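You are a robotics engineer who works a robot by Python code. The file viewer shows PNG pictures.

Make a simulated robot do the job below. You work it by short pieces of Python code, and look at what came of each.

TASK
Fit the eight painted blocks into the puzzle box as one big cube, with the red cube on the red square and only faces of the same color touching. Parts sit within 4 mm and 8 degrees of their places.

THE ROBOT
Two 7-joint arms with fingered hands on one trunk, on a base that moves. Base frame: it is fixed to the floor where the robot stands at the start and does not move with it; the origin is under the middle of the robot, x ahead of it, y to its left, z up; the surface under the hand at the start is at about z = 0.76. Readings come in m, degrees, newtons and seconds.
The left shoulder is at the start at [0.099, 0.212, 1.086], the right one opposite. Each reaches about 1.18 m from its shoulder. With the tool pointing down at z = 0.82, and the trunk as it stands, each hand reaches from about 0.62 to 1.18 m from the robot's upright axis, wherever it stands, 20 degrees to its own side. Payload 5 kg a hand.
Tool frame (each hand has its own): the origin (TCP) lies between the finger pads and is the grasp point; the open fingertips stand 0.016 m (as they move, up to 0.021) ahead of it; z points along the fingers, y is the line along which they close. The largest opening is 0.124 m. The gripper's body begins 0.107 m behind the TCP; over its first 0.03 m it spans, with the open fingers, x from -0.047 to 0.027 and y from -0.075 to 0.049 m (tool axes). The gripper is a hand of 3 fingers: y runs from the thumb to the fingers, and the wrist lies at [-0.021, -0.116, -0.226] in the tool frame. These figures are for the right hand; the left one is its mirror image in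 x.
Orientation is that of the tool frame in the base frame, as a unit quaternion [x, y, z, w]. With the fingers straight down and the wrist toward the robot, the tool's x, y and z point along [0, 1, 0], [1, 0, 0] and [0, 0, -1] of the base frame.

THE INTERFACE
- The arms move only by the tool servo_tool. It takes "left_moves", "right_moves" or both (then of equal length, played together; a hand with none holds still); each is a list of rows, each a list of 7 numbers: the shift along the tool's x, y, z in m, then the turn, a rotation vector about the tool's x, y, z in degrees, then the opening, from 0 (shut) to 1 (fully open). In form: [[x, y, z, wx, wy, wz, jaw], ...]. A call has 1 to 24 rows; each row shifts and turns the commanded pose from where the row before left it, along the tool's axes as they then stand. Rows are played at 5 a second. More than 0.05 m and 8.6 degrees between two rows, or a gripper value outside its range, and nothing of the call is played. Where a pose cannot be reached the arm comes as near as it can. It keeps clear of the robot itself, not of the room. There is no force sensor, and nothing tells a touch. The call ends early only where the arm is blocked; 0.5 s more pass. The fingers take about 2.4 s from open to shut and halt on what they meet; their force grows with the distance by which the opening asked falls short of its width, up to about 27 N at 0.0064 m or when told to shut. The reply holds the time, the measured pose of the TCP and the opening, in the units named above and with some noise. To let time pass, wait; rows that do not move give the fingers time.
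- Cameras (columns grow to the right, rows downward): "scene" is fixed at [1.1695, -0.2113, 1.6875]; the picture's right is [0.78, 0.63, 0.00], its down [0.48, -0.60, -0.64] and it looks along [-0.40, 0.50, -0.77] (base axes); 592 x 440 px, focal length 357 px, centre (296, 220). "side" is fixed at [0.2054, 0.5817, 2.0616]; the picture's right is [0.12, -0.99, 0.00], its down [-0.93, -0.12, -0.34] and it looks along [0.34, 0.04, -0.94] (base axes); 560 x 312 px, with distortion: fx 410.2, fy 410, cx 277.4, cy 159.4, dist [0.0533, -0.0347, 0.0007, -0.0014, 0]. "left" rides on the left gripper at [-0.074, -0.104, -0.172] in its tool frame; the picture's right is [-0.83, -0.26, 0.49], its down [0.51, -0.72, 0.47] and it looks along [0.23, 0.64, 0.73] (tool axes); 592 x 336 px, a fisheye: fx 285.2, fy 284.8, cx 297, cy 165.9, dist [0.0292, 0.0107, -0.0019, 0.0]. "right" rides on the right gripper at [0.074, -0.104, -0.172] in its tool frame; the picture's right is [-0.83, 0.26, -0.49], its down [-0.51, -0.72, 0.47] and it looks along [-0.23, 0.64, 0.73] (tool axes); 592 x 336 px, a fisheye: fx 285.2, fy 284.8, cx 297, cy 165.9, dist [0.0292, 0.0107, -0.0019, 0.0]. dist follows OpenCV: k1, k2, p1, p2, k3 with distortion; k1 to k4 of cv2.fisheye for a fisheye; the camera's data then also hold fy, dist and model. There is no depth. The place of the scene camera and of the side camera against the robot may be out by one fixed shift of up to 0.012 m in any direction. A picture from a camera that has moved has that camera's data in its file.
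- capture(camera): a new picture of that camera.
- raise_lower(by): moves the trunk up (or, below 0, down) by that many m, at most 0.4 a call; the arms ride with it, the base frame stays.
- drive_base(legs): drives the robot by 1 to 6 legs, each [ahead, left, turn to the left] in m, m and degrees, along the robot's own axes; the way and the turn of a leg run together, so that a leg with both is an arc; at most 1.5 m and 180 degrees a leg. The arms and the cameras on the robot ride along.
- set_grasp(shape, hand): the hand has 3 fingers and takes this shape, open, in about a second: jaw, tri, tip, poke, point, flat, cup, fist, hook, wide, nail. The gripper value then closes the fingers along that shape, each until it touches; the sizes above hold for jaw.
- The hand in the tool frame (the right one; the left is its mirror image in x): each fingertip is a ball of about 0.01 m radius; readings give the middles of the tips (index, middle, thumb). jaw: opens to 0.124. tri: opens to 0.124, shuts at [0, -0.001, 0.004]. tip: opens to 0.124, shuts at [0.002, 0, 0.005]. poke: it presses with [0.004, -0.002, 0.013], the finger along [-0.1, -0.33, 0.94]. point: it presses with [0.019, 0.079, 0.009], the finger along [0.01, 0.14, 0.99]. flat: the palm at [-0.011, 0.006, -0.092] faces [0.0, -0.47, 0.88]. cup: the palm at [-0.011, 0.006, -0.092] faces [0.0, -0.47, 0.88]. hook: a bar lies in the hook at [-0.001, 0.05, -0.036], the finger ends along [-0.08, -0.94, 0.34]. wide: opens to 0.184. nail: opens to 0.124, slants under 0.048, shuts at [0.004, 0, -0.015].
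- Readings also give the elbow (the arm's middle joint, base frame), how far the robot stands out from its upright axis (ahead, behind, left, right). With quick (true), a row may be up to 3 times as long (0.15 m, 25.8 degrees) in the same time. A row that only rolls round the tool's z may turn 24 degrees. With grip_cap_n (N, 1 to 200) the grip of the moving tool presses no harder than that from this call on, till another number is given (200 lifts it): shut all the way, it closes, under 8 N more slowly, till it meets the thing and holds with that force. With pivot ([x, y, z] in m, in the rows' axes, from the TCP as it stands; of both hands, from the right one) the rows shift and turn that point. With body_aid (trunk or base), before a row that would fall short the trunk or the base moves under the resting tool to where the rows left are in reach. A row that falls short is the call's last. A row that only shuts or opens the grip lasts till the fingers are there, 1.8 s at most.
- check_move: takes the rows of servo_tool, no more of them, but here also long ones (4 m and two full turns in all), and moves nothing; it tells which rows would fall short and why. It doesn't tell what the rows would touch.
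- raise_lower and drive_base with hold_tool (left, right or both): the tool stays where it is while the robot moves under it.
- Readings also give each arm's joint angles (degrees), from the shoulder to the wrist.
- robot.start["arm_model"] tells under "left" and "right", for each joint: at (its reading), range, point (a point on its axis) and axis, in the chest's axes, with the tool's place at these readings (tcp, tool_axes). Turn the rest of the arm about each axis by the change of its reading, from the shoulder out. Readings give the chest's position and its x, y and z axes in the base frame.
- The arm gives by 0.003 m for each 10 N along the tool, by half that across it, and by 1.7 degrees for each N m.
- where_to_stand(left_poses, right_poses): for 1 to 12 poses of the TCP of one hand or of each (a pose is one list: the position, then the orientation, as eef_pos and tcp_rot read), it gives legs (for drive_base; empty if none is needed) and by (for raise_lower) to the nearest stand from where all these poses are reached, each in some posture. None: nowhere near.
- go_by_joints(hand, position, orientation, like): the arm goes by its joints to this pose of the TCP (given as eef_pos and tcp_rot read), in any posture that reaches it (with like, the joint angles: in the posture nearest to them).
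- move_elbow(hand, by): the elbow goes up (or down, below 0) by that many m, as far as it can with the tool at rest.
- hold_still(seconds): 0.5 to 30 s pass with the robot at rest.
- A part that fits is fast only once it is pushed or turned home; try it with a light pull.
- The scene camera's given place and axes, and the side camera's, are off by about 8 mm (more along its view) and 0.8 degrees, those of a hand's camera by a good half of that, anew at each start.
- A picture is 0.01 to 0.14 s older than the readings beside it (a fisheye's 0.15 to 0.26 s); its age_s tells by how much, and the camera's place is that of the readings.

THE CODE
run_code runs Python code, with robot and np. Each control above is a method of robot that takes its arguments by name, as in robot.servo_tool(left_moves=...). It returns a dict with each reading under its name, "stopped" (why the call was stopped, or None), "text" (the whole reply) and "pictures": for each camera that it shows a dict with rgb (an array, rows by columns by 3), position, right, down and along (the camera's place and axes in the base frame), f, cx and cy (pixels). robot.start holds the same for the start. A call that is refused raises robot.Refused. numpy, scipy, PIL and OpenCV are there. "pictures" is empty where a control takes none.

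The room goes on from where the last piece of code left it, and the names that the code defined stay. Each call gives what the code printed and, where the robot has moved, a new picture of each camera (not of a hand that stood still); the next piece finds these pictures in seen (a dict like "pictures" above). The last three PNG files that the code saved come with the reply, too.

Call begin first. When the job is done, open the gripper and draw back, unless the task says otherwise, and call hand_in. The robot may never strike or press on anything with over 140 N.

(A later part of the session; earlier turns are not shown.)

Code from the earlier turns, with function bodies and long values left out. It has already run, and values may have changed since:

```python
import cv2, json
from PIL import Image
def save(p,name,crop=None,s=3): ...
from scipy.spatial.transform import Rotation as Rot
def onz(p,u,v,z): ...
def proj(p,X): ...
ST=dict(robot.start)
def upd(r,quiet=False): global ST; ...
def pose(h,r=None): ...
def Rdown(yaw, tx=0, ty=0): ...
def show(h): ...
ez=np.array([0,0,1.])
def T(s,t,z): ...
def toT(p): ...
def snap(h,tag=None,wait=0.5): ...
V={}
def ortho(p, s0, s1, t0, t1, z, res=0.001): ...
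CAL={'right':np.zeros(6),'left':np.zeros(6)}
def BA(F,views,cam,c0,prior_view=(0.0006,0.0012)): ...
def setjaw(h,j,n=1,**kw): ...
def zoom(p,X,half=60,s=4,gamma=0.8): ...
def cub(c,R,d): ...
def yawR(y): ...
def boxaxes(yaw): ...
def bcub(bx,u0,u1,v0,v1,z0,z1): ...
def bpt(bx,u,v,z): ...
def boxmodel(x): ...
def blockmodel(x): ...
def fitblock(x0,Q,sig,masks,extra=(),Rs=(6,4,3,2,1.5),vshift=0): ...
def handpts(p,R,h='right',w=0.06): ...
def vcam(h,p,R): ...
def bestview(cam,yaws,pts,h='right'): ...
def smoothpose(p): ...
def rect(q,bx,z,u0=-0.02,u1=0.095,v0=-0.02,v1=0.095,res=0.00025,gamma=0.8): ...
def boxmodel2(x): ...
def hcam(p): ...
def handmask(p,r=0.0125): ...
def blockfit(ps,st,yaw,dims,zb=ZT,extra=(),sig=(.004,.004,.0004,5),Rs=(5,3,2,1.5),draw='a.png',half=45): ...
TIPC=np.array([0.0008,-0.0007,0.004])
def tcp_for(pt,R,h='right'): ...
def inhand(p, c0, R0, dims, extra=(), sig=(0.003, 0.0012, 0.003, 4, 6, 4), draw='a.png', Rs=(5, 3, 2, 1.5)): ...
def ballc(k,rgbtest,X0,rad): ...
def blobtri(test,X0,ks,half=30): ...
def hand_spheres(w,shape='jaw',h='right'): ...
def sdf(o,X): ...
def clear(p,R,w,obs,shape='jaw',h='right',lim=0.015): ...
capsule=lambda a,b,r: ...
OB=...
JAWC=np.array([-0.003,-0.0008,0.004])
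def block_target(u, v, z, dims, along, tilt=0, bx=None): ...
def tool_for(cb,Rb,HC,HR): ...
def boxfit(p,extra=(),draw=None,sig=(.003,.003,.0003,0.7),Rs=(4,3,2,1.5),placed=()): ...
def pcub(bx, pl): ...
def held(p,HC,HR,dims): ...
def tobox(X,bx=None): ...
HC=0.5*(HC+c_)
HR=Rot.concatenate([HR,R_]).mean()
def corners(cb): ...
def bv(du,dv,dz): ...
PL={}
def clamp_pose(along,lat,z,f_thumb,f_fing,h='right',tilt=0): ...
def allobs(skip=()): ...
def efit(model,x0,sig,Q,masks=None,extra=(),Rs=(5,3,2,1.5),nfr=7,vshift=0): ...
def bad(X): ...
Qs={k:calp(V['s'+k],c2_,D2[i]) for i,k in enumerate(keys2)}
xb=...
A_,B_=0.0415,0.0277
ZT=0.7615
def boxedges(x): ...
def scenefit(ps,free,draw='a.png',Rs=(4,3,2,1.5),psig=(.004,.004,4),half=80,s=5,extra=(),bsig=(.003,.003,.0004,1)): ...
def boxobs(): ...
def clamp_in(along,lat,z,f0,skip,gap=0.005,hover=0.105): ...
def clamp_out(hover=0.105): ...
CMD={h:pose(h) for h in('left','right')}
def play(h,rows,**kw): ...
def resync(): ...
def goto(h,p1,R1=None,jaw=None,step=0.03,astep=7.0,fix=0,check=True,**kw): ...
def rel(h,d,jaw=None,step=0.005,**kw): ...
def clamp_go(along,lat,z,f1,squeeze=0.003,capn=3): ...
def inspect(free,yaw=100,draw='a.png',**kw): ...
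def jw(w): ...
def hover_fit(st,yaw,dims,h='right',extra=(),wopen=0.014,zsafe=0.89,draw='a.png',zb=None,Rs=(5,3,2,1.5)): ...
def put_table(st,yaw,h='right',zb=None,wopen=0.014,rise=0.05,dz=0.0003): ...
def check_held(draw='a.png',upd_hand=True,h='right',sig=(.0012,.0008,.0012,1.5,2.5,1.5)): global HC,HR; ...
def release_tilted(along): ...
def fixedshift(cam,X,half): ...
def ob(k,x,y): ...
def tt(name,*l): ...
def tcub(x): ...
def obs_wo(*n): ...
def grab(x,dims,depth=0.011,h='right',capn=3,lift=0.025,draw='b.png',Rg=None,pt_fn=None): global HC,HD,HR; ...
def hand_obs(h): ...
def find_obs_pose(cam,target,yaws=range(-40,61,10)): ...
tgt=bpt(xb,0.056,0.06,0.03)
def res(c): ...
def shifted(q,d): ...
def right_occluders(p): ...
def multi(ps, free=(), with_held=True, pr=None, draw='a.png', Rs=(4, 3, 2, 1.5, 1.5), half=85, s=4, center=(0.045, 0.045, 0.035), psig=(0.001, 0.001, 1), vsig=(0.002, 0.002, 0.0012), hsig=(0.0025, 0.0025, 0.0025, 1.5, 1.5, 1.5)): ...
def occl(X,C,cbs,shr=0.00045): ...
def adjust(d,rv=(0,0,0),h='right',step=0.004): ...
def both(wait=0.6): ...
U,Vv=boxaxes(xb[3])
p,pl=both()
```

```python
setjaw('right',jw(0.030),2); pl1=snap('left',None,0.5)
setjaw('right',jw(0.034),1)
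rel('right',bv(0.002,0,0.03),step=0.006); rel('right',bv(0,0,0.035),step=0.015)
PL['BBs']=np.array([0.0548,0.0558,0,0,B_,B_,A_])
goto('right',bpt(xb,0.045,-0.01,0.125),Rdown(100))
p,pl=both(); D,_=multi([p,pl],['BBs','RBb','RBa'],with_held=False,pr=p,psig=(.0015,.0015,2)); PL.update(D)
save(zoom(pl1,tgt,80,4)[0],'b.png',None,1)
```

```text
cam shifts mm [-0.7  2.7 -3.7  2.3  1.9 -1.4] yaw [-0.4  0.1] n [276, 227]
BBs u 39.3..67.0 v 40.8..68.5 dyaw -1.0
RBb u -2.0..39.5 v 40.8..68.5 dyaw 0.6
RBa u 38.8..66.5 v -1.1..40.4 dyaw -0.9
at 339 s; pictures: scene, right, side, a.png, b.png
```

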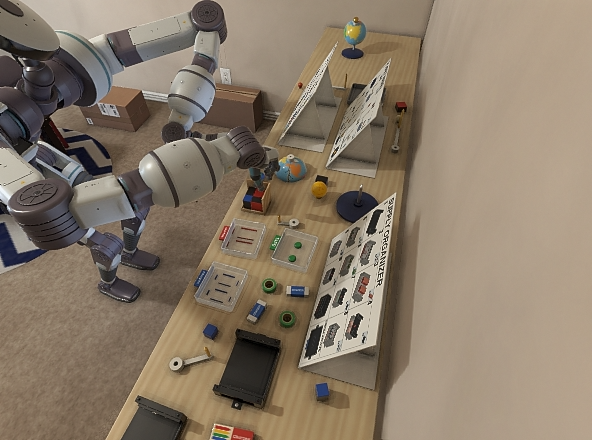

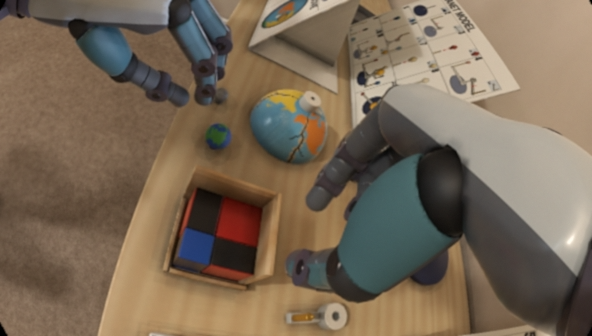

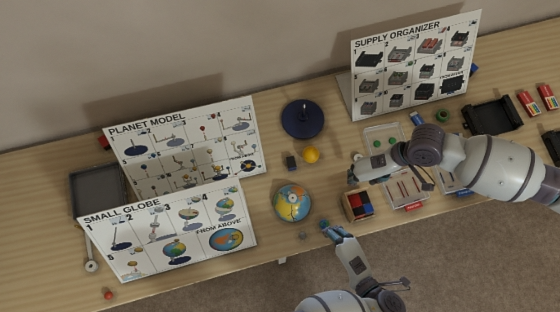

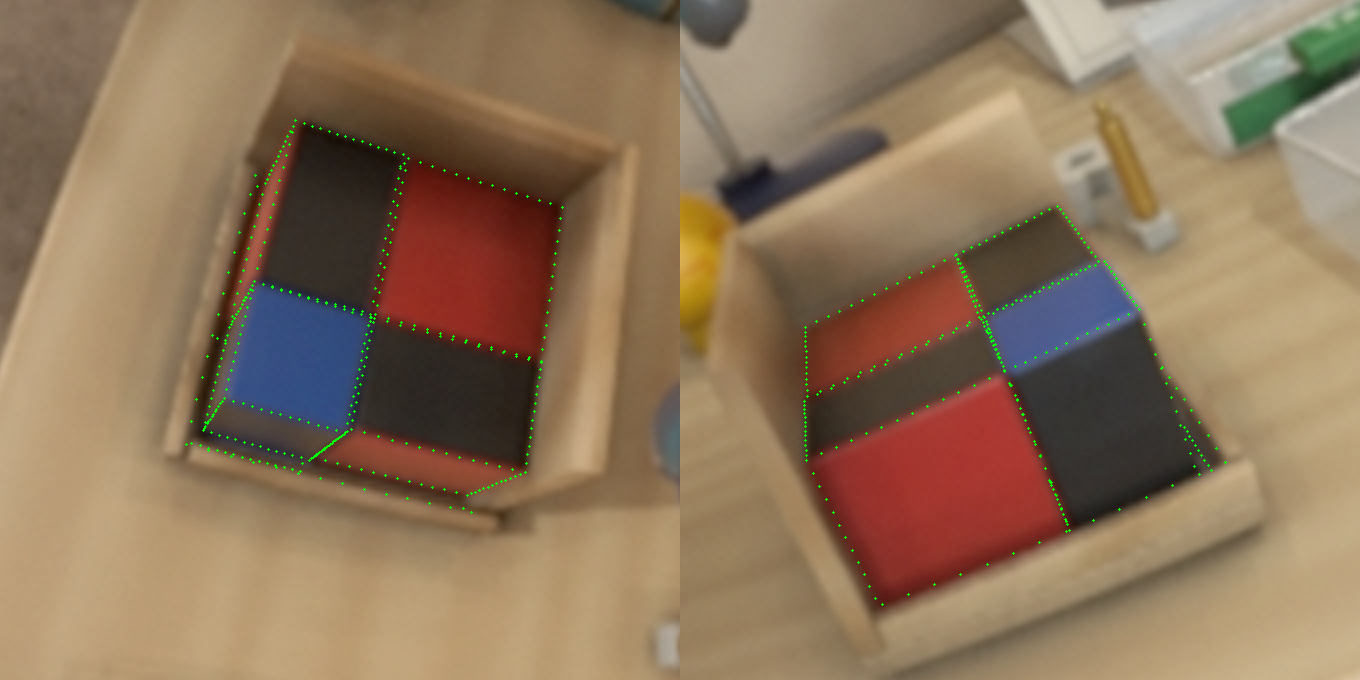

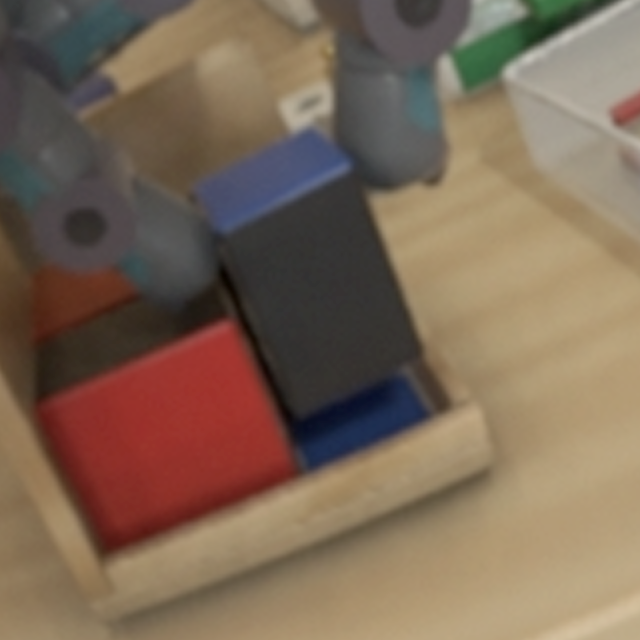

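```python
import matplotlib; matplotlib.use('Agg'); import matplotlib.pyplot as plt
xb0=np.array([0.674,0.1848,0.7685,22.55])
fig,ax=plt.subplots(4,1,figsize=(15,12))
g=np.arange(-0.008,0.082-1e-9,0.0001)
for k in ('c2','c1','r1'):
    im=rect(Qs[k],xb0,0,-0.008,0.082,-0.008,0.082,0.0001,gamma=2.2).astype(float)
    gi=lambda a:int((a+0.008)/0.0001)
    L=im[...,1]
    ax[0].plot(g*1000,L[gi(.012):gi(.035)].mean(0),label=k); ax[1].plot(g*1000,L[gi(.047):gi(.058)].mean(0))
    ax[2].plot(g*1000,L[:,gi(.012):gi(.035)].mean(1)); ax[3].plot(g*1000,L[:,gi(.047):gi(.058)].mean(1))
for a,t in zip(ax,['u at red row','u at blue row','v at red col','v at blue col']): a.set_title(t); a.set_xticks(np.arange(-8,82,2)); a.grid()
ax[0].legend(); plt.tight_layout(); plt.savefig('a.png',dpi=95); plt.close()
```

```text
Traceback (most recent call last):
  File "code68", line 2, in <module>
    import matplotlib; matplotlib.use('Agg'); import matplotlib.pyplot as plt
    ^^^^^^^^^^^^^^^^^
ModuleNotFoundError: No module named 'matplotlib'
at 339 s; pictures: none, as the robot has not moved
```

```python
xb0=np.array([0.674,0.1848,0.7685,22.55])
def plotp(rows,g,name):
    H=260; W=1400; im=np.full((H*len(rows),W,3),255,np.uint8); X=((g-g[0])/(g[-1]-g[0])*(W-40)+20)
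    for i,(t,cs) in enumerate(rows):
        for m in range(int(np.ceil(g[0]*500))*2,int(g[-1]*1000)+1,2):
            x=int(np.interp(m/1000,g,X)); cv2.line(im,(x,i*H+5),(x,i*H+H-20),(215,215,215),1)
            if m%4==0: cv2.putText(im,str(m),(x-8,i*H+H-5),0,0.42,(0,0,0),1)
        mx=max(c.max() for c in cs)
        for c,col in zip(cs,[(255,0,0),(0,150,0),(0,0,255),(0,0,0)]): cv2.polylines(im,[np.c_[X,i*H+H-22-c/mx*(H-35)].astype(np.int32)],False,col,1,cv2.LINE_AA)
        cv2.putText(im,t,(300,i*H+20),0,0.6,(0,0,0),1)
    Image.fromarray(im).save(name)
g=np.arange(-0.008,0.082-1e-9,0.0001); gi=lambda a:int((a+0.008)/0.0001)
Ls=[rect(Qs[k],xb0,0,-0.008,0.082,-0.008,0.082,0.0001,gamma=1).astype(float)[...,1] for k in('c2','c1','r1')]
plotp([('u red row',[L[gi(.012):gi(.035)].mean(0) for L in Ls]),('u blue row',[L[gi(.047):gi(.058)].mean(0) for L in Ls]),('v red col',[L[:,gi(.012):gi(.035)].mean(1) for L in Ls]),('v blue col',[L[:,gi(.047):gi(.058)].mean(1) for L in Ls])],g,'a.png')
```

```text
at 339 s; pictures: a.png
```

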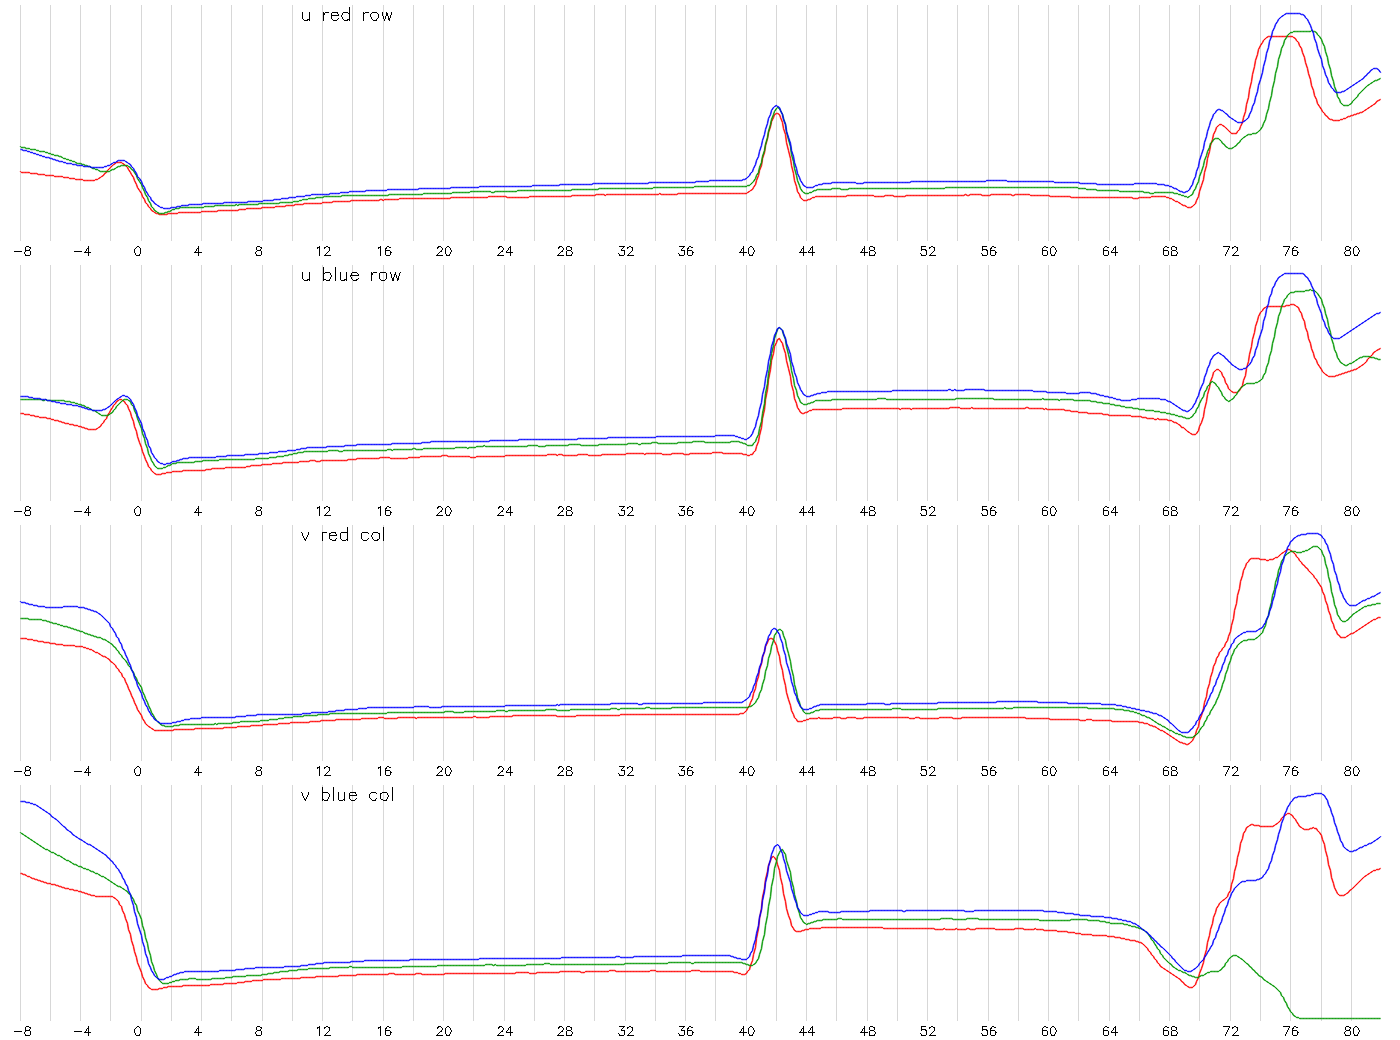

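```python
def topview(camuv=(0.069,0.069),hgt=0.20,yaw=112,ty=-33,tx=0,tag=None):
    cam=bpt(xb,*camuv,hgt); R=Rdown(yaw,tx,ty); pp=cam-R.apply([0.0735,-0.1045,-0.168])
    cl=clear(pp,R,0.035,allobs(),'tip',lim=0.05); print(toT(pp),cl,proj(vcam('right',pp,R),[bpt(xb,.08,.08,0),bpt(xb,0,.08,.07),bpt(xb,.08,0,.07)]).round(0).tolist())
    assert all(v[0]>15 for v in cl.values())
    Xl,Rl=hand_obs('left'); C,Rr,N=hand_spheres(0.035,'tip'); d=(np.linalg.norm((pp+R.apply(C))[:,None]-Xl[None],axis=2)-Rr[:,None]-Rl[None]).min(); print('to left hand',d); assert d>0.02
    goto('right',pp+[0,0,0.035],R,jaw=jw(0.035)); goto('right',pp,R,step=0.015); p=snap('right',tag,0.8)
    goto('right',pp+[0,0,0.05],R)
    return p
pt1=topview(tag='t1')
q=hcam(pt1); print(tobox(q['position']))
save(np.hstack([rect(q,xb,z,-0.015,0.09,-0.015,0.09,0.00015) for z in(0.007,A_)]),'a.png',None,1)
```

```text
[0.7597 0.2182 0.8677] {} [[-39.0, 217.0], [75.0, 79.0], [108.0, 323.0]]
to left hand 0.10525538615568374
[0.0655 0.0704 0.1948]
at 343 s; pictures: scene, right, side, a.png
```

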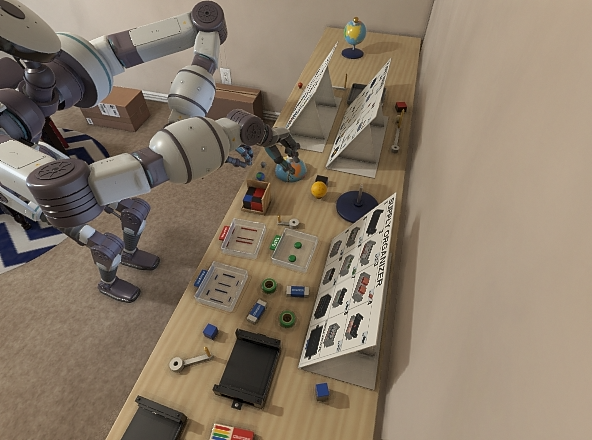

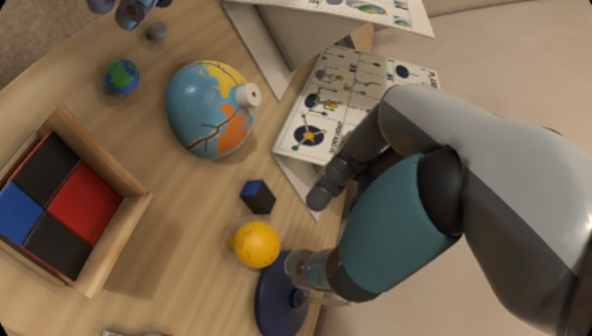

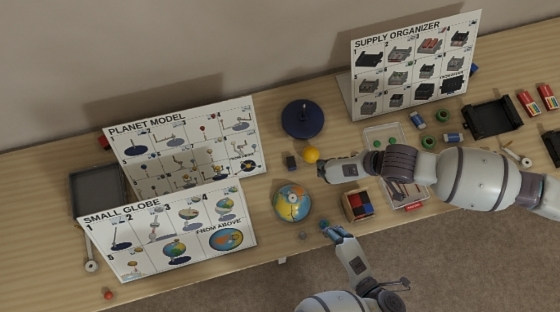

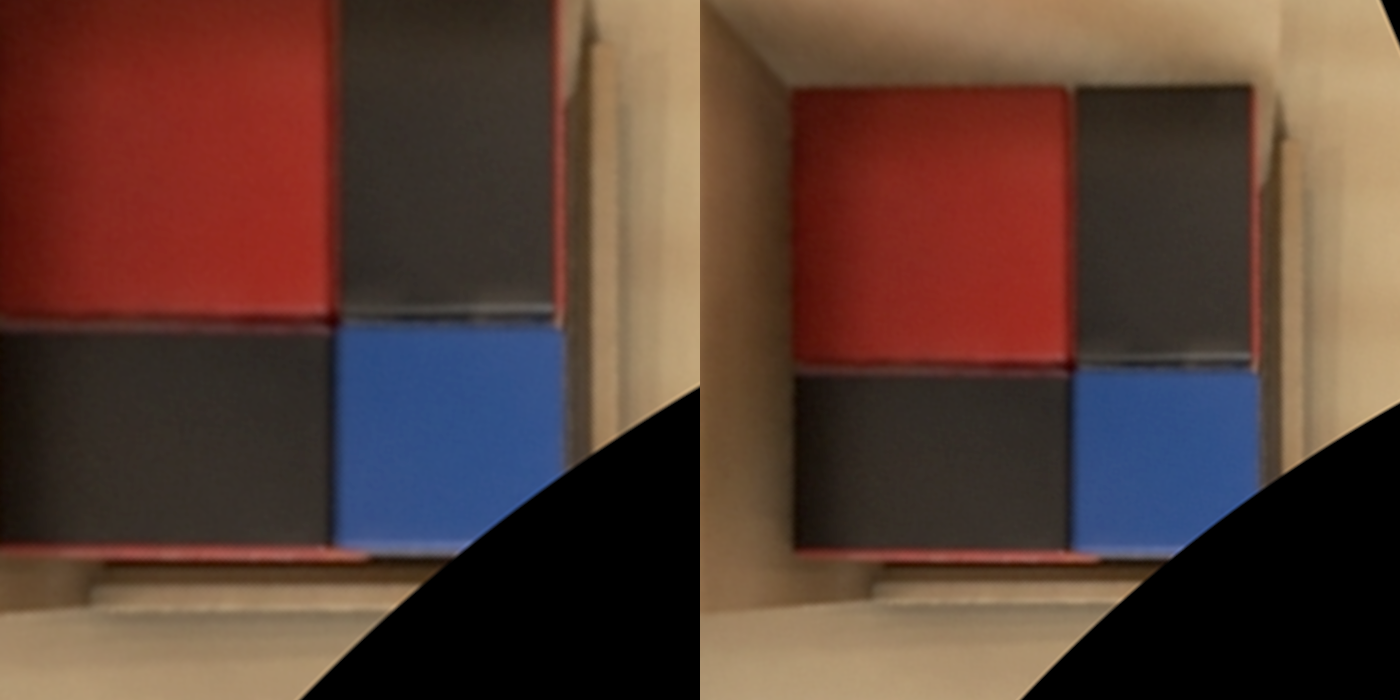

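```python
PL['R']=np.array([0.0194,0.0194,0,0,A_,A_,A_]); PL['RBa']=np.array([0.0544,0.0194,0,0,B_,A_,A_]); PL['RBb']=np.array([0.0194,0.0552,0,0,A_,B_,A_]); PL['BBs']=np.array([0.0544,0.0549,0,0,B_,B_,A_])
goto('left',T(0.58,0.30,0.94),Rdown(35,-30),step=0.02)
goto('left',T(0.58,0.38,1.08),Rdown(22,-10),step=0.03)
goto('left',T(0.56,0.50,1.20),Rdown(0),jaw=0.3,step=0.03)
goto('right',T(0.66,0.05,1.0),Rdown(80),step=0.03)
goto('right',T(0.52,-0.22,1.20),Rdown(40),step=0.04)
show('left'); show('right'); print(ST['stands out'],ST['chest position'])
def quat(R): return [float(a) for a in R.as_quat()]
for yaw in (-20,-45,-70):
    poses=[[*map(float,T(1.05,0.88,z)),*quat(Rdown(yaw))] for z in (0.785,0.95,1.1)]
    print(yaw,robot.where_to_stand(left_poses=poses)['text'])
```

```text
left [0.3307 0.6744 1.1996] y [ 1.    -0.003  0.003] z [ 0.003  0.003 -1.   ] w 0.0383 q [-0.7, 112.7, 65.4, 98.1, 107.6, -75.2, 8.3] elb [-0.1901, 0.7252, 1.2483]
right [ 0.5648 -0.0089  1.1998] y [0.765 0.644 0.002] z [ 0.004 -0.002 -1.   ] w 0.0352 q [150.9, 66.8, -75.3, 108.4, 95.3, -88.7, 26.7] elb [0.3411, -0.4406, 1.1835]
[0.785, 0.297, 0.727, 0.724] [-0.095, 0.0715, 1.0968]
-20 legs: [[0.45, 0.3, 0.0]]
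by: 0.0
-45 legs: [[0.45, 0.375, 0.0]]
by: 0.0
-70 legs: [[0.45, 0.45, 0.0]]
by: 0.0
at 353 s; pictures: scene, right, left, side
```

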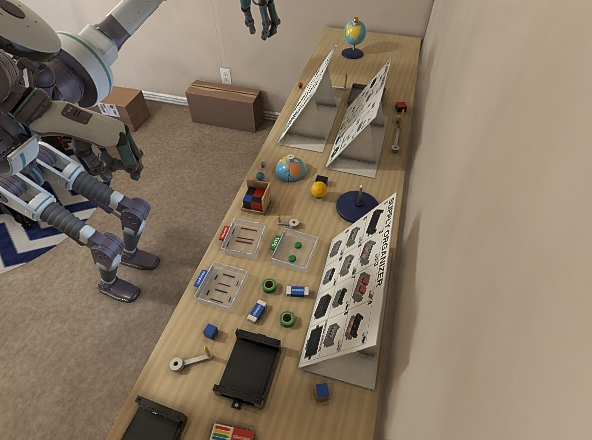

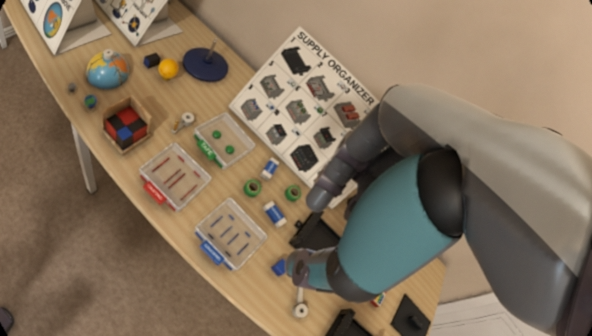

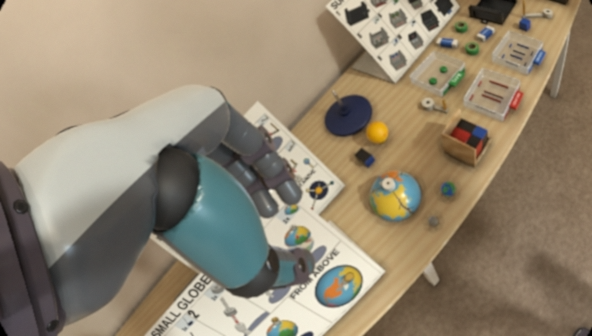

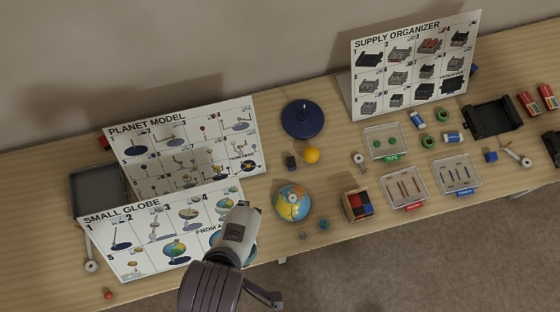

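```python
sp=robot.start['pictures']['scene']
for uv in [(191,120),(255,131),(160,101),(290,120)]: print(uv,toT(onz(sp,*uv,0.0)))
def drive(legs):
    r=upd(robot.drive_base(legs=legs)); resync(); b=ST['robot x, y, heading']; print('base',toT(np.array([b[0],b[1],0]))[:2],b[2],r['stopped']); return r
r=drive([[0,0.62,0]])
r=drive([[0.30,0,0]]); show('left'); show('right')
```

```text
(191, 120) [-0.5251  1.4863  0.    ]
(255, 131) [0.0224 1.4993 0.    ]
(160, 101) [-0.9109  1.6601  0.    ]
(290, 120) [0.2397 1.7188 0.    ]
base [-0.1455  0.724 ] 21.7 None
base [0.1592 0.7208] 21.4 None
left [0.3851 1.3606 1.2002] y [ 1.    -0.011 -0.   ] z [ 0.     0.003 -1.   ] w 0.0383 q [-0.7, 112.7, 65.4, 98.1, 107.7, -75.2, 8.3] elb [-0.1361, 1.4153, 1.249]
right [0.6126 0.6776 1.2013] y [ 0.771  0.637 -0.001] z [ 0.001 -0.003 -1.   ] w 0.0352 q [150.9, 66.8, -75.3, 108.4, 95.3, -88.7, 26.7] elb [0.3874, 0.249, 1.1854]
at 362 s; pictures: scene, right, left, side
```

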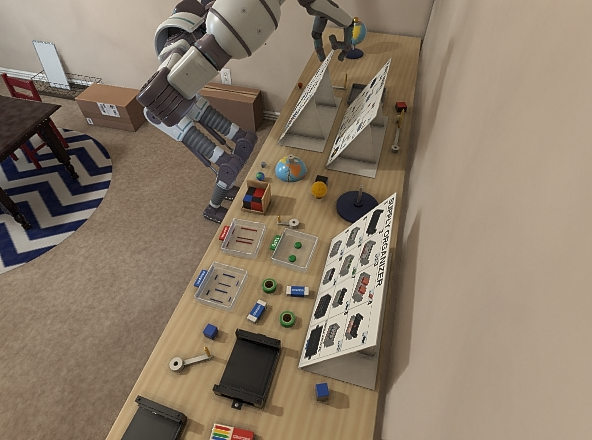

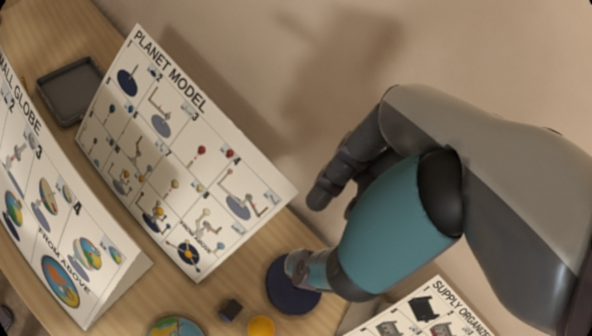

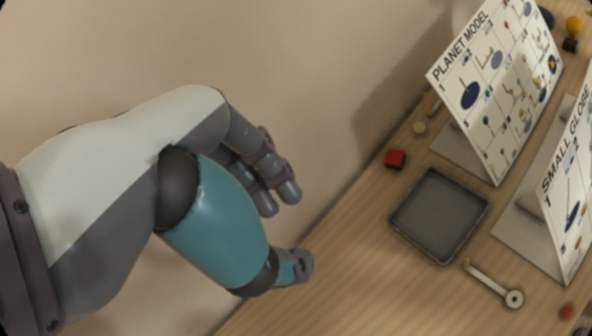

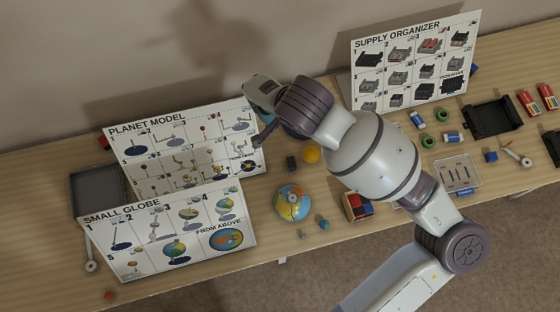

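```python
def signob(sb,st_,t0,t1,zt=1.04):
    L=np.hypot(st_-sb,zt-0.76); a=np.degrees(np.arctan2(st_-sb,zt-0.76))
    return cub(T((sb+st_)/2,(t0+t1)/2,(0.76+zt)/2),yawR(22)*Rot.from_euler('y',a,degrees=True),[0.008,t1-t0,L])
OB['planet']=signob(0.81,0.965,0.385,0.805); OB['globesign']=signob(0.595,0.74,0.48,0.895)
OB['smallglobe']=capsule(T(0.727,1.36,0.8),T(0.727,1.36,0.94),0.075)
OB['greytray']=cub(T(0.90,0.925,0.772),yawR(22),[0.15,0.15,0.025])
def armclear(h):
    p,R=pose(h); sx=1 if h=='right' else -1; w=p+R.apply([-0.021*sx,-0.116,-0.226]); e=np.array(ST[h+'_elbow'])
    ch=np.array(ST['chest position']); ax=np.array(ST['chest axes']); s_=ch+0.02*ax[0]-sx*0.212*ax[1]
    f=np.linspace(0,1,12)[:,None]; X=np.r_[s_+(e-s_)*f,e+(w-e)*f]; Rr=np.r_[np.full(12,0.09),0.09-0.025*f[:,0]**3]
    out={n:round(float((sdf(o,X)-Rr).min()),3) for n,o in OB.items()}
    return {n:v for n,v in out.items() if v<0.12},toT(e).round(3)
for k,(pp,R) in {'e1':(T(0.96,1.02,1.0),Rdown(-10)),'e2':(T(0.98,0.98,0.92),Rdown(20)),'e3':(T(1.05,0.95,0.92),Rdown(-60))}.items():
    print(k,clear(pp,R,0.04,OB,'jaw','left',lim=0.1))
    q=CMD['left'][0]
    goto('left',(q+pp)/2,R,step=0.03); print(armclear('left'))
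    goto('left',pp,R,step=0.03); print(armclear('left')); snap('left',k,0.7)
save(np.hstack([V[k]['rgb'][:,200:] for k in('e1','e2','e3')]),'a.png',None,1.35)
```

```text
e1 {}
({}, array([0.445, 1.353, 1.238]))
({}, array([0.497, 1.329, 1.228]))
e2 {'wall': (85.2, 'middle')}
({}, array([0.52 , 1.302, 1.255]))
({}, array([0.541, 1.29 , 1.247]))
e3 {'wall': (25.3, 'palm')}
({'wall': 0.055, 'smallglobe': 0.092}, array([0.613, 1.255, 1.155]))
({'wall': 0.021, 'smallglobe': 0.101}, array([0.64 , 1.225, 1.156]))
at 374 s; pictures: scene, left, side, a.png
```

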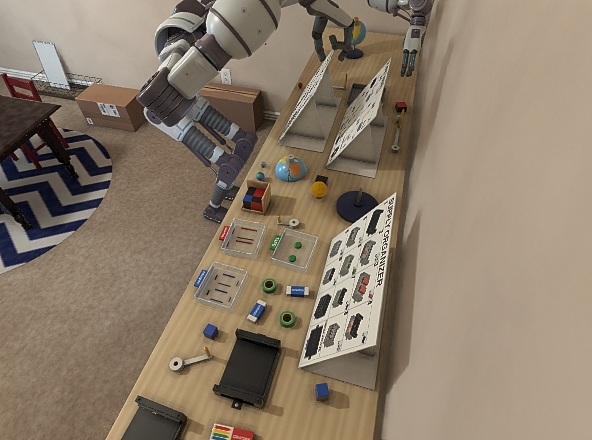

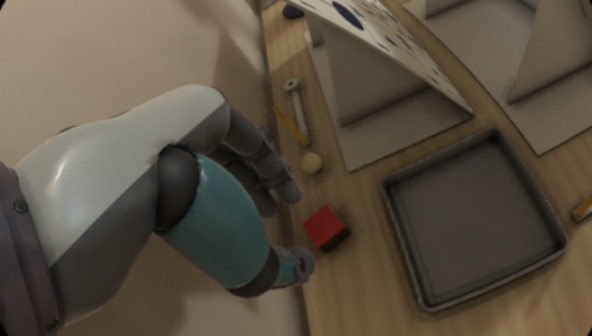

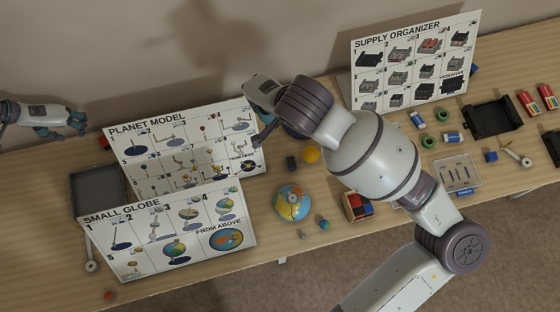

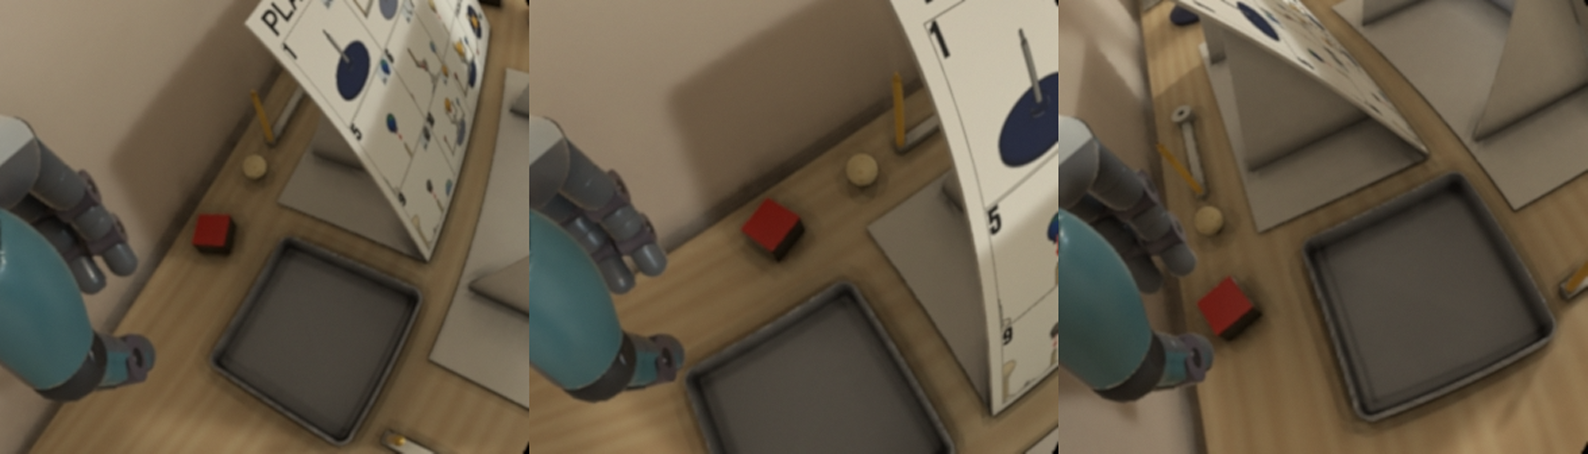

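```python
eo={'e1':0,'e2':529.2,'e3':1058.4}
def ep(k,x,y): return np.array([(x-eo[k])/1.35+200-0.13,y/1.35-0.13])
for k in eo: V['s'+k]=smoothpose(V[k])
FL={'ball':{'se1':ep('e1',254,167),'se2':ep('e2',862,169),'se3':ep('e3',1209,220)},
 'basecorner':{'se1':ep('e1',278,204),'se2':ep('e2',868,230),'se3':ep('e3',1259,232)},
 'signcorner':{'se1':ep('e1',428,262),'se2':ep('e2',995,414),'se3':ep('e3',1429,156)},
 'pintop':{'se1':ep('e1',253,91),'se2':ep('e2',897,74),'se3':ep('e3',1160,145)},
 'redtop':{'se1':ep('e1',211.5,230),'se2':ep('e2',771.5,226),'se3':ep('e3',1226,305)},
 'gbase':{'se1':ep('e1',429,358),'se3':ep('e3',1515,209)}}
cl,Dl,Xl,f,sg=BA(FL,['se1','se2','se3'],'left',CAL['left'],(0.0008,0.0015)); print(cl,sg,CAL['left']); print({n:toT(x) for n,x in Xl.items()},np.std(f[:-24])*0.4)
oldcl=CAL['left'].copy(); CAL['left']=cl
xs=toT(Xl['redtop'])
x,info=blockfit([V[k] for k in eo],xs[:2],-35,(A_,A_,B_),sig=(.004,.004,.002,15),Rs=(6,4,3,2,1.5),half=35); print(x,info)
save(np.hstack([ortho(hcam(V[k]),0.85,1.2,0.7,1.05,ZT,0.0007)[0] for k in eo]),'b.png',None,1)
```

```text
[ 0.0025  0.0006 -0.002   0.0059 -0.0023 -0.0014] [0.0031 0.0032 0.0039 0.0067 0.0056 0.0075] [ 0.003   0.001   0.002   0.0045  0.0012 -0.011 ]
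{'ball': array([1.0712, 0.7919, 0.7821]), 'basecorner': array([1.0247, 0.8209, 0.763 ]), 'signcorner': array([0.8322, 0.8202, 0.7604]), 'pintop': array([1.0783, 0.7356, 0.8606]), 'redtop': array([1.0713, 0.8956, 0.7861]), 'gbase': array([0.7915, 0.9138, 0.7633])} 0.36752561304332904
[  1.0739   0.8958   0.761  -47.1778] {'rms': 0.25, 'n': [56, 54, 56], 'sh': [[0.0, 0.0], [0.0, 0.0], [0.0, 0.0]]}
at 374 s; pictures: a.png, b.png
```

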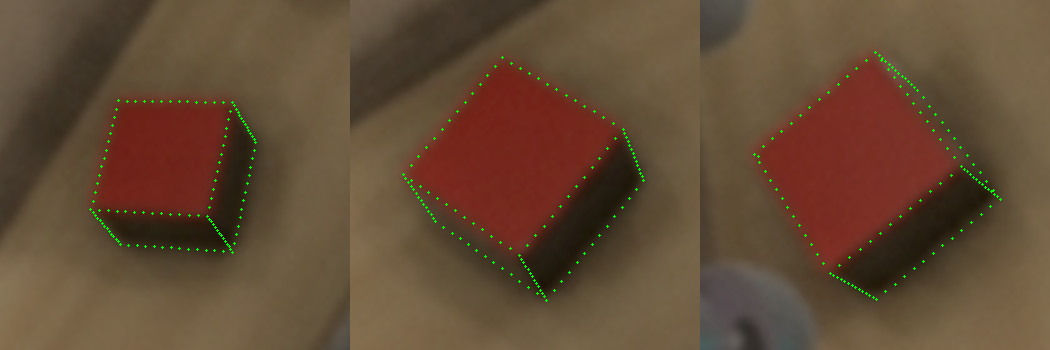

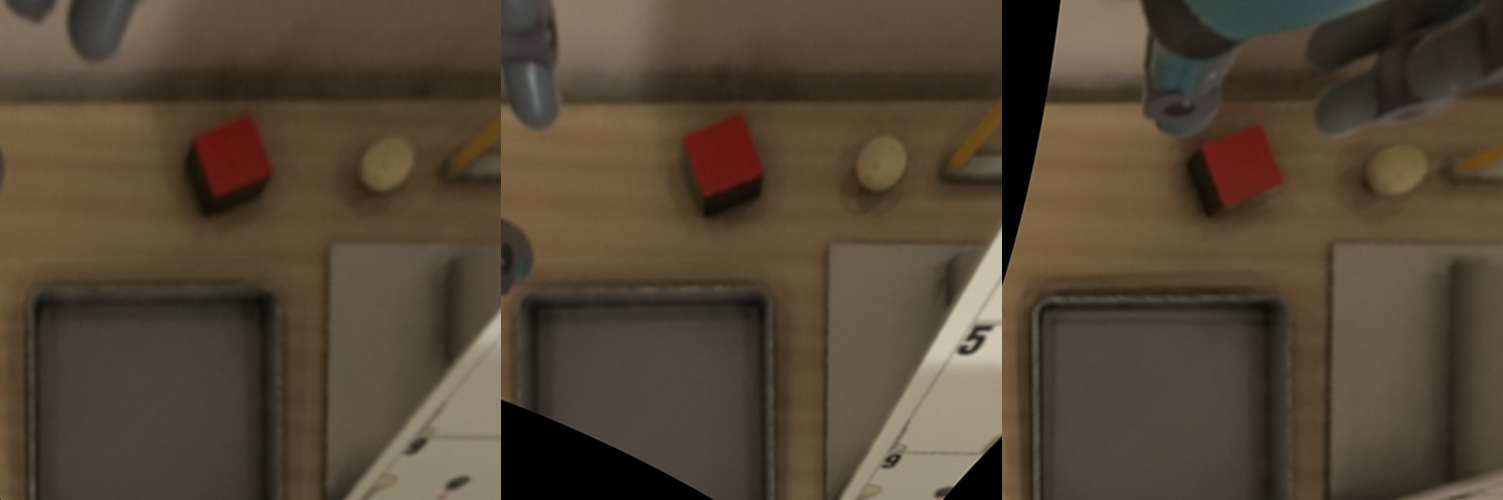

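```python
OB['ball2']=capsule(T(1.071,.792,.782),T(1.071,.792,.77),0.017); OB['pin3']=capsule(T(1.078,.7356,.76),T(1.078,.7356,.861),0.004); OB['planet']=signob(0.83,0.975,0.40,0.825)
def tcp_for(pt,R,h='right'):
    c_=JAWC if ST[h+'_shape']=='jaw' else TIPC
    return np.array(pt)-R.apply(c_*([1,1,1] if h=='right' else [-1,1,1]))
Rg=Rdown(-47.2); print(clear(tcp_for(T(1.074,.896,ZT+B_-0.012),Rg,'left'),Rg,0.058,OB,'jaw','left',lim=0.06))
x,p=hover_fit((1.074,0.896),-47.2,(A_,A_,B_),h='left',wopen=0.016,zsafe=0.88); print(armclear('left'))
q=hcam(p); im=cv2.resize(p['rgb'],None,fx=4,fy=4,interpolation=cv2.INTER_CUBIC); im=(255*(im/255.)**0.7).astype(np.uint8)
for t in p['tips']:
    X=p['tcp']+p['R'].apply(t); u=proj(q,X)[0]; rad=285*0.009/np.linalg.norm(X-q['position'])
    cv2.circle(im,(int(u[0]*4+1.5),int(u[1]*4+1.5)),int(rad*4),(0,255,0),1)
save(im[520:1300,800:1500],'b.png',None,1)
```

```text
{'table': (4.7, 'index'), 'wall': (18.4, 'middle'), 'ball2': (25.7, 'index')}
block [  1.0734   0.8953   0.7616 -46.3783] {'rms': 0.24, 'n': [39], 'sh': [[0.0, 0.0]]}
({'wall': 0.025, 'smallglobe': 0.083}, array([0.658, 1.201, 1.118]))
at 377 s; pictures: scene, left, side, a.png, b.png
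```

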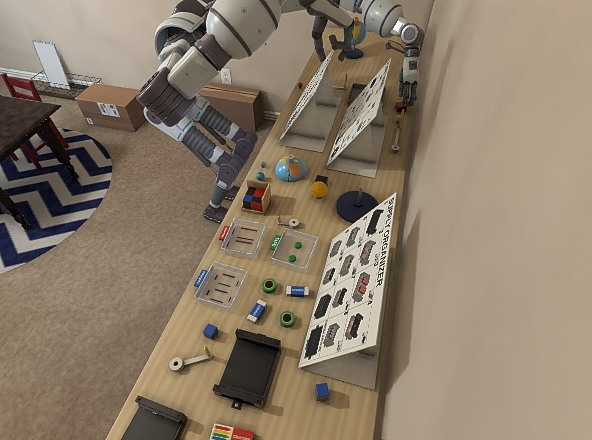

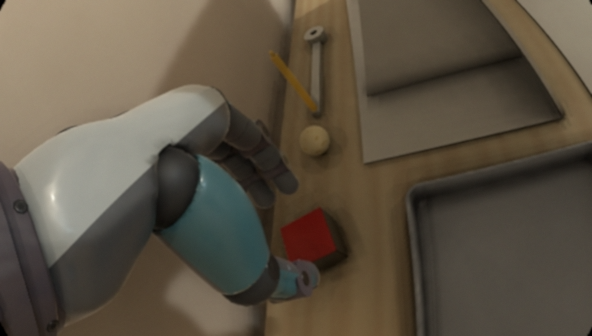

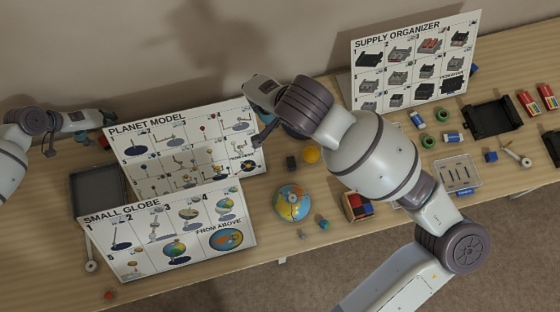

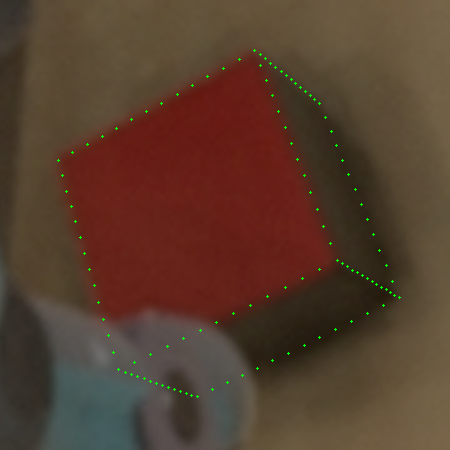

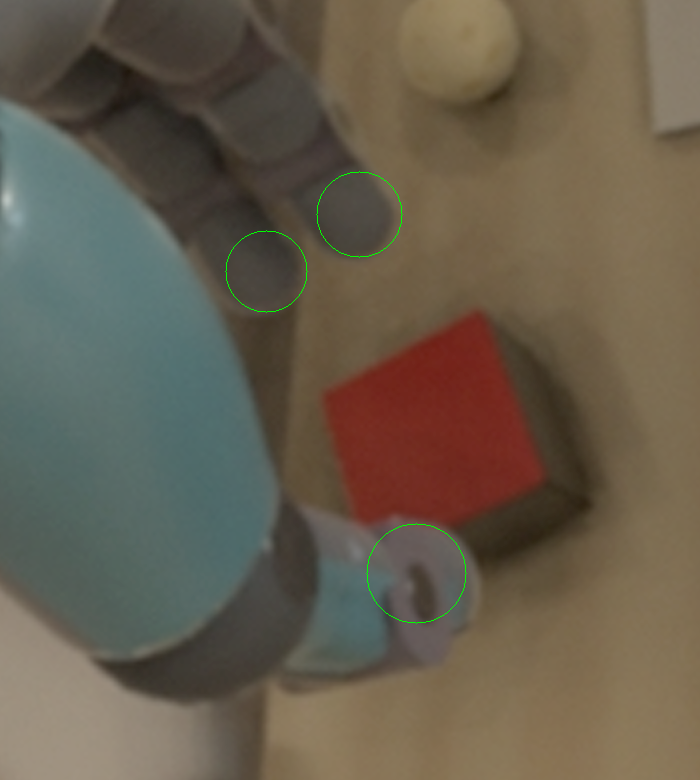

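```python
p=grab(x,(A_,A_,B_),depth=0.0115,h='left',capn=4); print(armclear('left'))
p=snap('left',None,3); print(inhand(p,HC,HR,HD,draw='a.png',sig=(.002,.001,.002,2,4,2)))
```

```text
before closing, off by (tool) [ 0.0012 -0.      0.0009] [21]
w 0.0386 [[-0.0085, 0.0274, 0.0046], [0.0153, 0.0285, 0.0053], [0.0002, -0.0306, 0.0027]]
in hand [ 0.0042 -0.001   0.0074] -> [ 0.0046 -0.0016  0.0084] [-0.7 -0.5 -0.3] {'rms': 0.2, 'n': [33], 'sh': [[0.0, 0.0]]} w 0.0385
({'wall': 0.026, 'smallglobe': 0.079}, array([0.657, 1.204, 1.115]))
(array([ 0.0045, -0.0018,  0.0089]), Rotation.from_matrix(array([[ 0.0089,  0.9998, -0.016 ],
                            [ 0.9997, -0.0093, -0.0245],
                            [-0.0247, -0.0158, -0.9996]])), array([-0.6311,  1.1837, -0.2013]), {'rms': 0.16, 'n': [35], 'sh': [[0.0, 0.0]]})
at 386 s; pictures: scene, left, side, b.png, a.png
```

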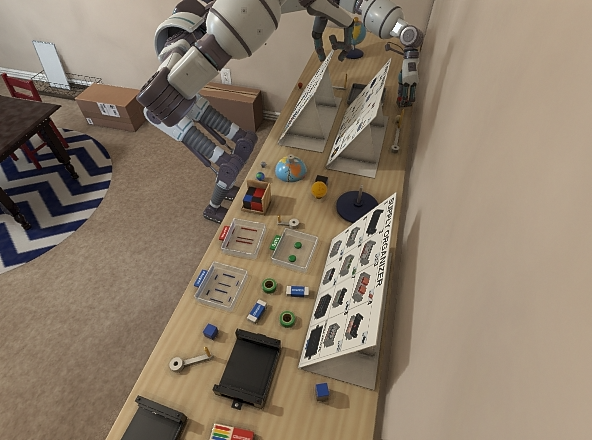

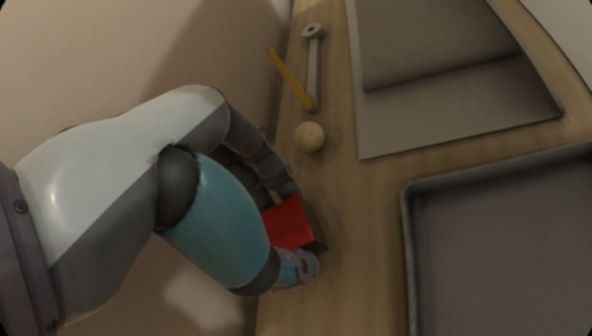

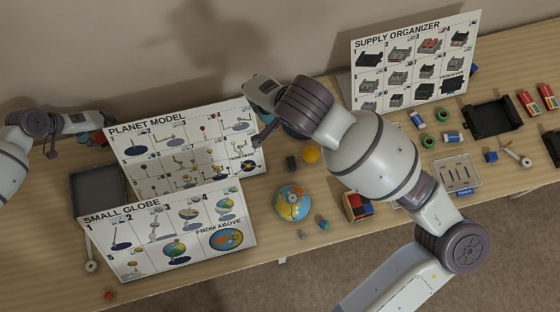

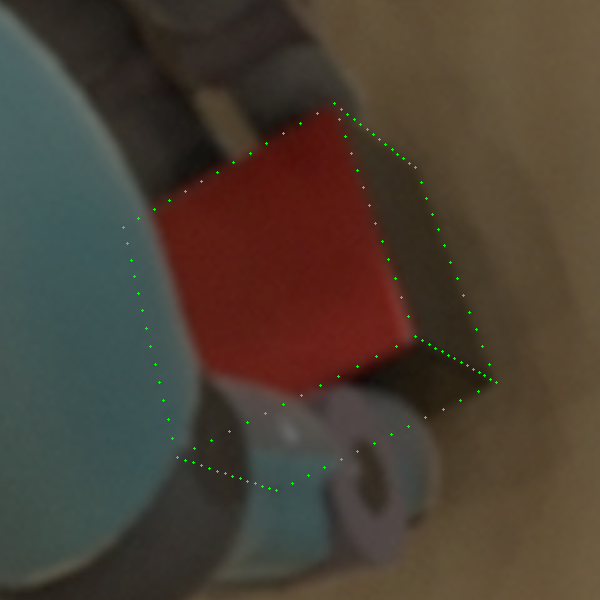

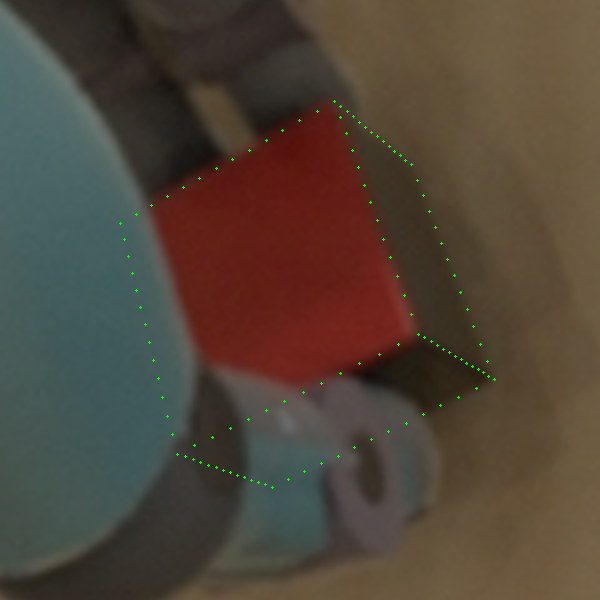

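```python
pref=p
def creep(p,pref):
    def m(p):
        im=p['rgb'].astype(float); k=(im[...,0]>1.9*im[...,1])&(im[...,0]>50); k[:170]=0;k[270:]=0;k[:,:240]=0;k[:,340:]=0
        y,x=np.nonzero(k); return np.array([x.mean(),y.mean(),len(x)])
    return m(p)-m(pref)
goto('left',T(1.04,0.95,0.89),step=0.02); print(armclear('left'))
goto('left',T(0.96,1.03,1.02),Rdown(-25),step=0.025); print(armclear('left'))
goto('left',T(0.90,1.08,1.17),Rdown(0),step=0.025); print(armclear('left'))
p=snap('left',None,1); print(creep(p,pref),ST['left_width'],inhand(p,HC,HR,HD,draw='a.png',sig=(.002,.001,.002,2,4,2))[::2])
```

```text
({'wall': 0.058, 'smallglobe': 0.087}, array([0.616, 1.253, 1.152]))
({}, array([0.499, 1.331, 1.212]))
({}, array([0.436, 1.347, 1.258]))
[ 0.203   1.0372 64.    ] 0.0367 (array([ 0.0048, -0.0021,  0.0095]), array([-0.3624,  2.1221,  0.202 ]))
at 392 s; pictures: scene, left, side, a.png
```

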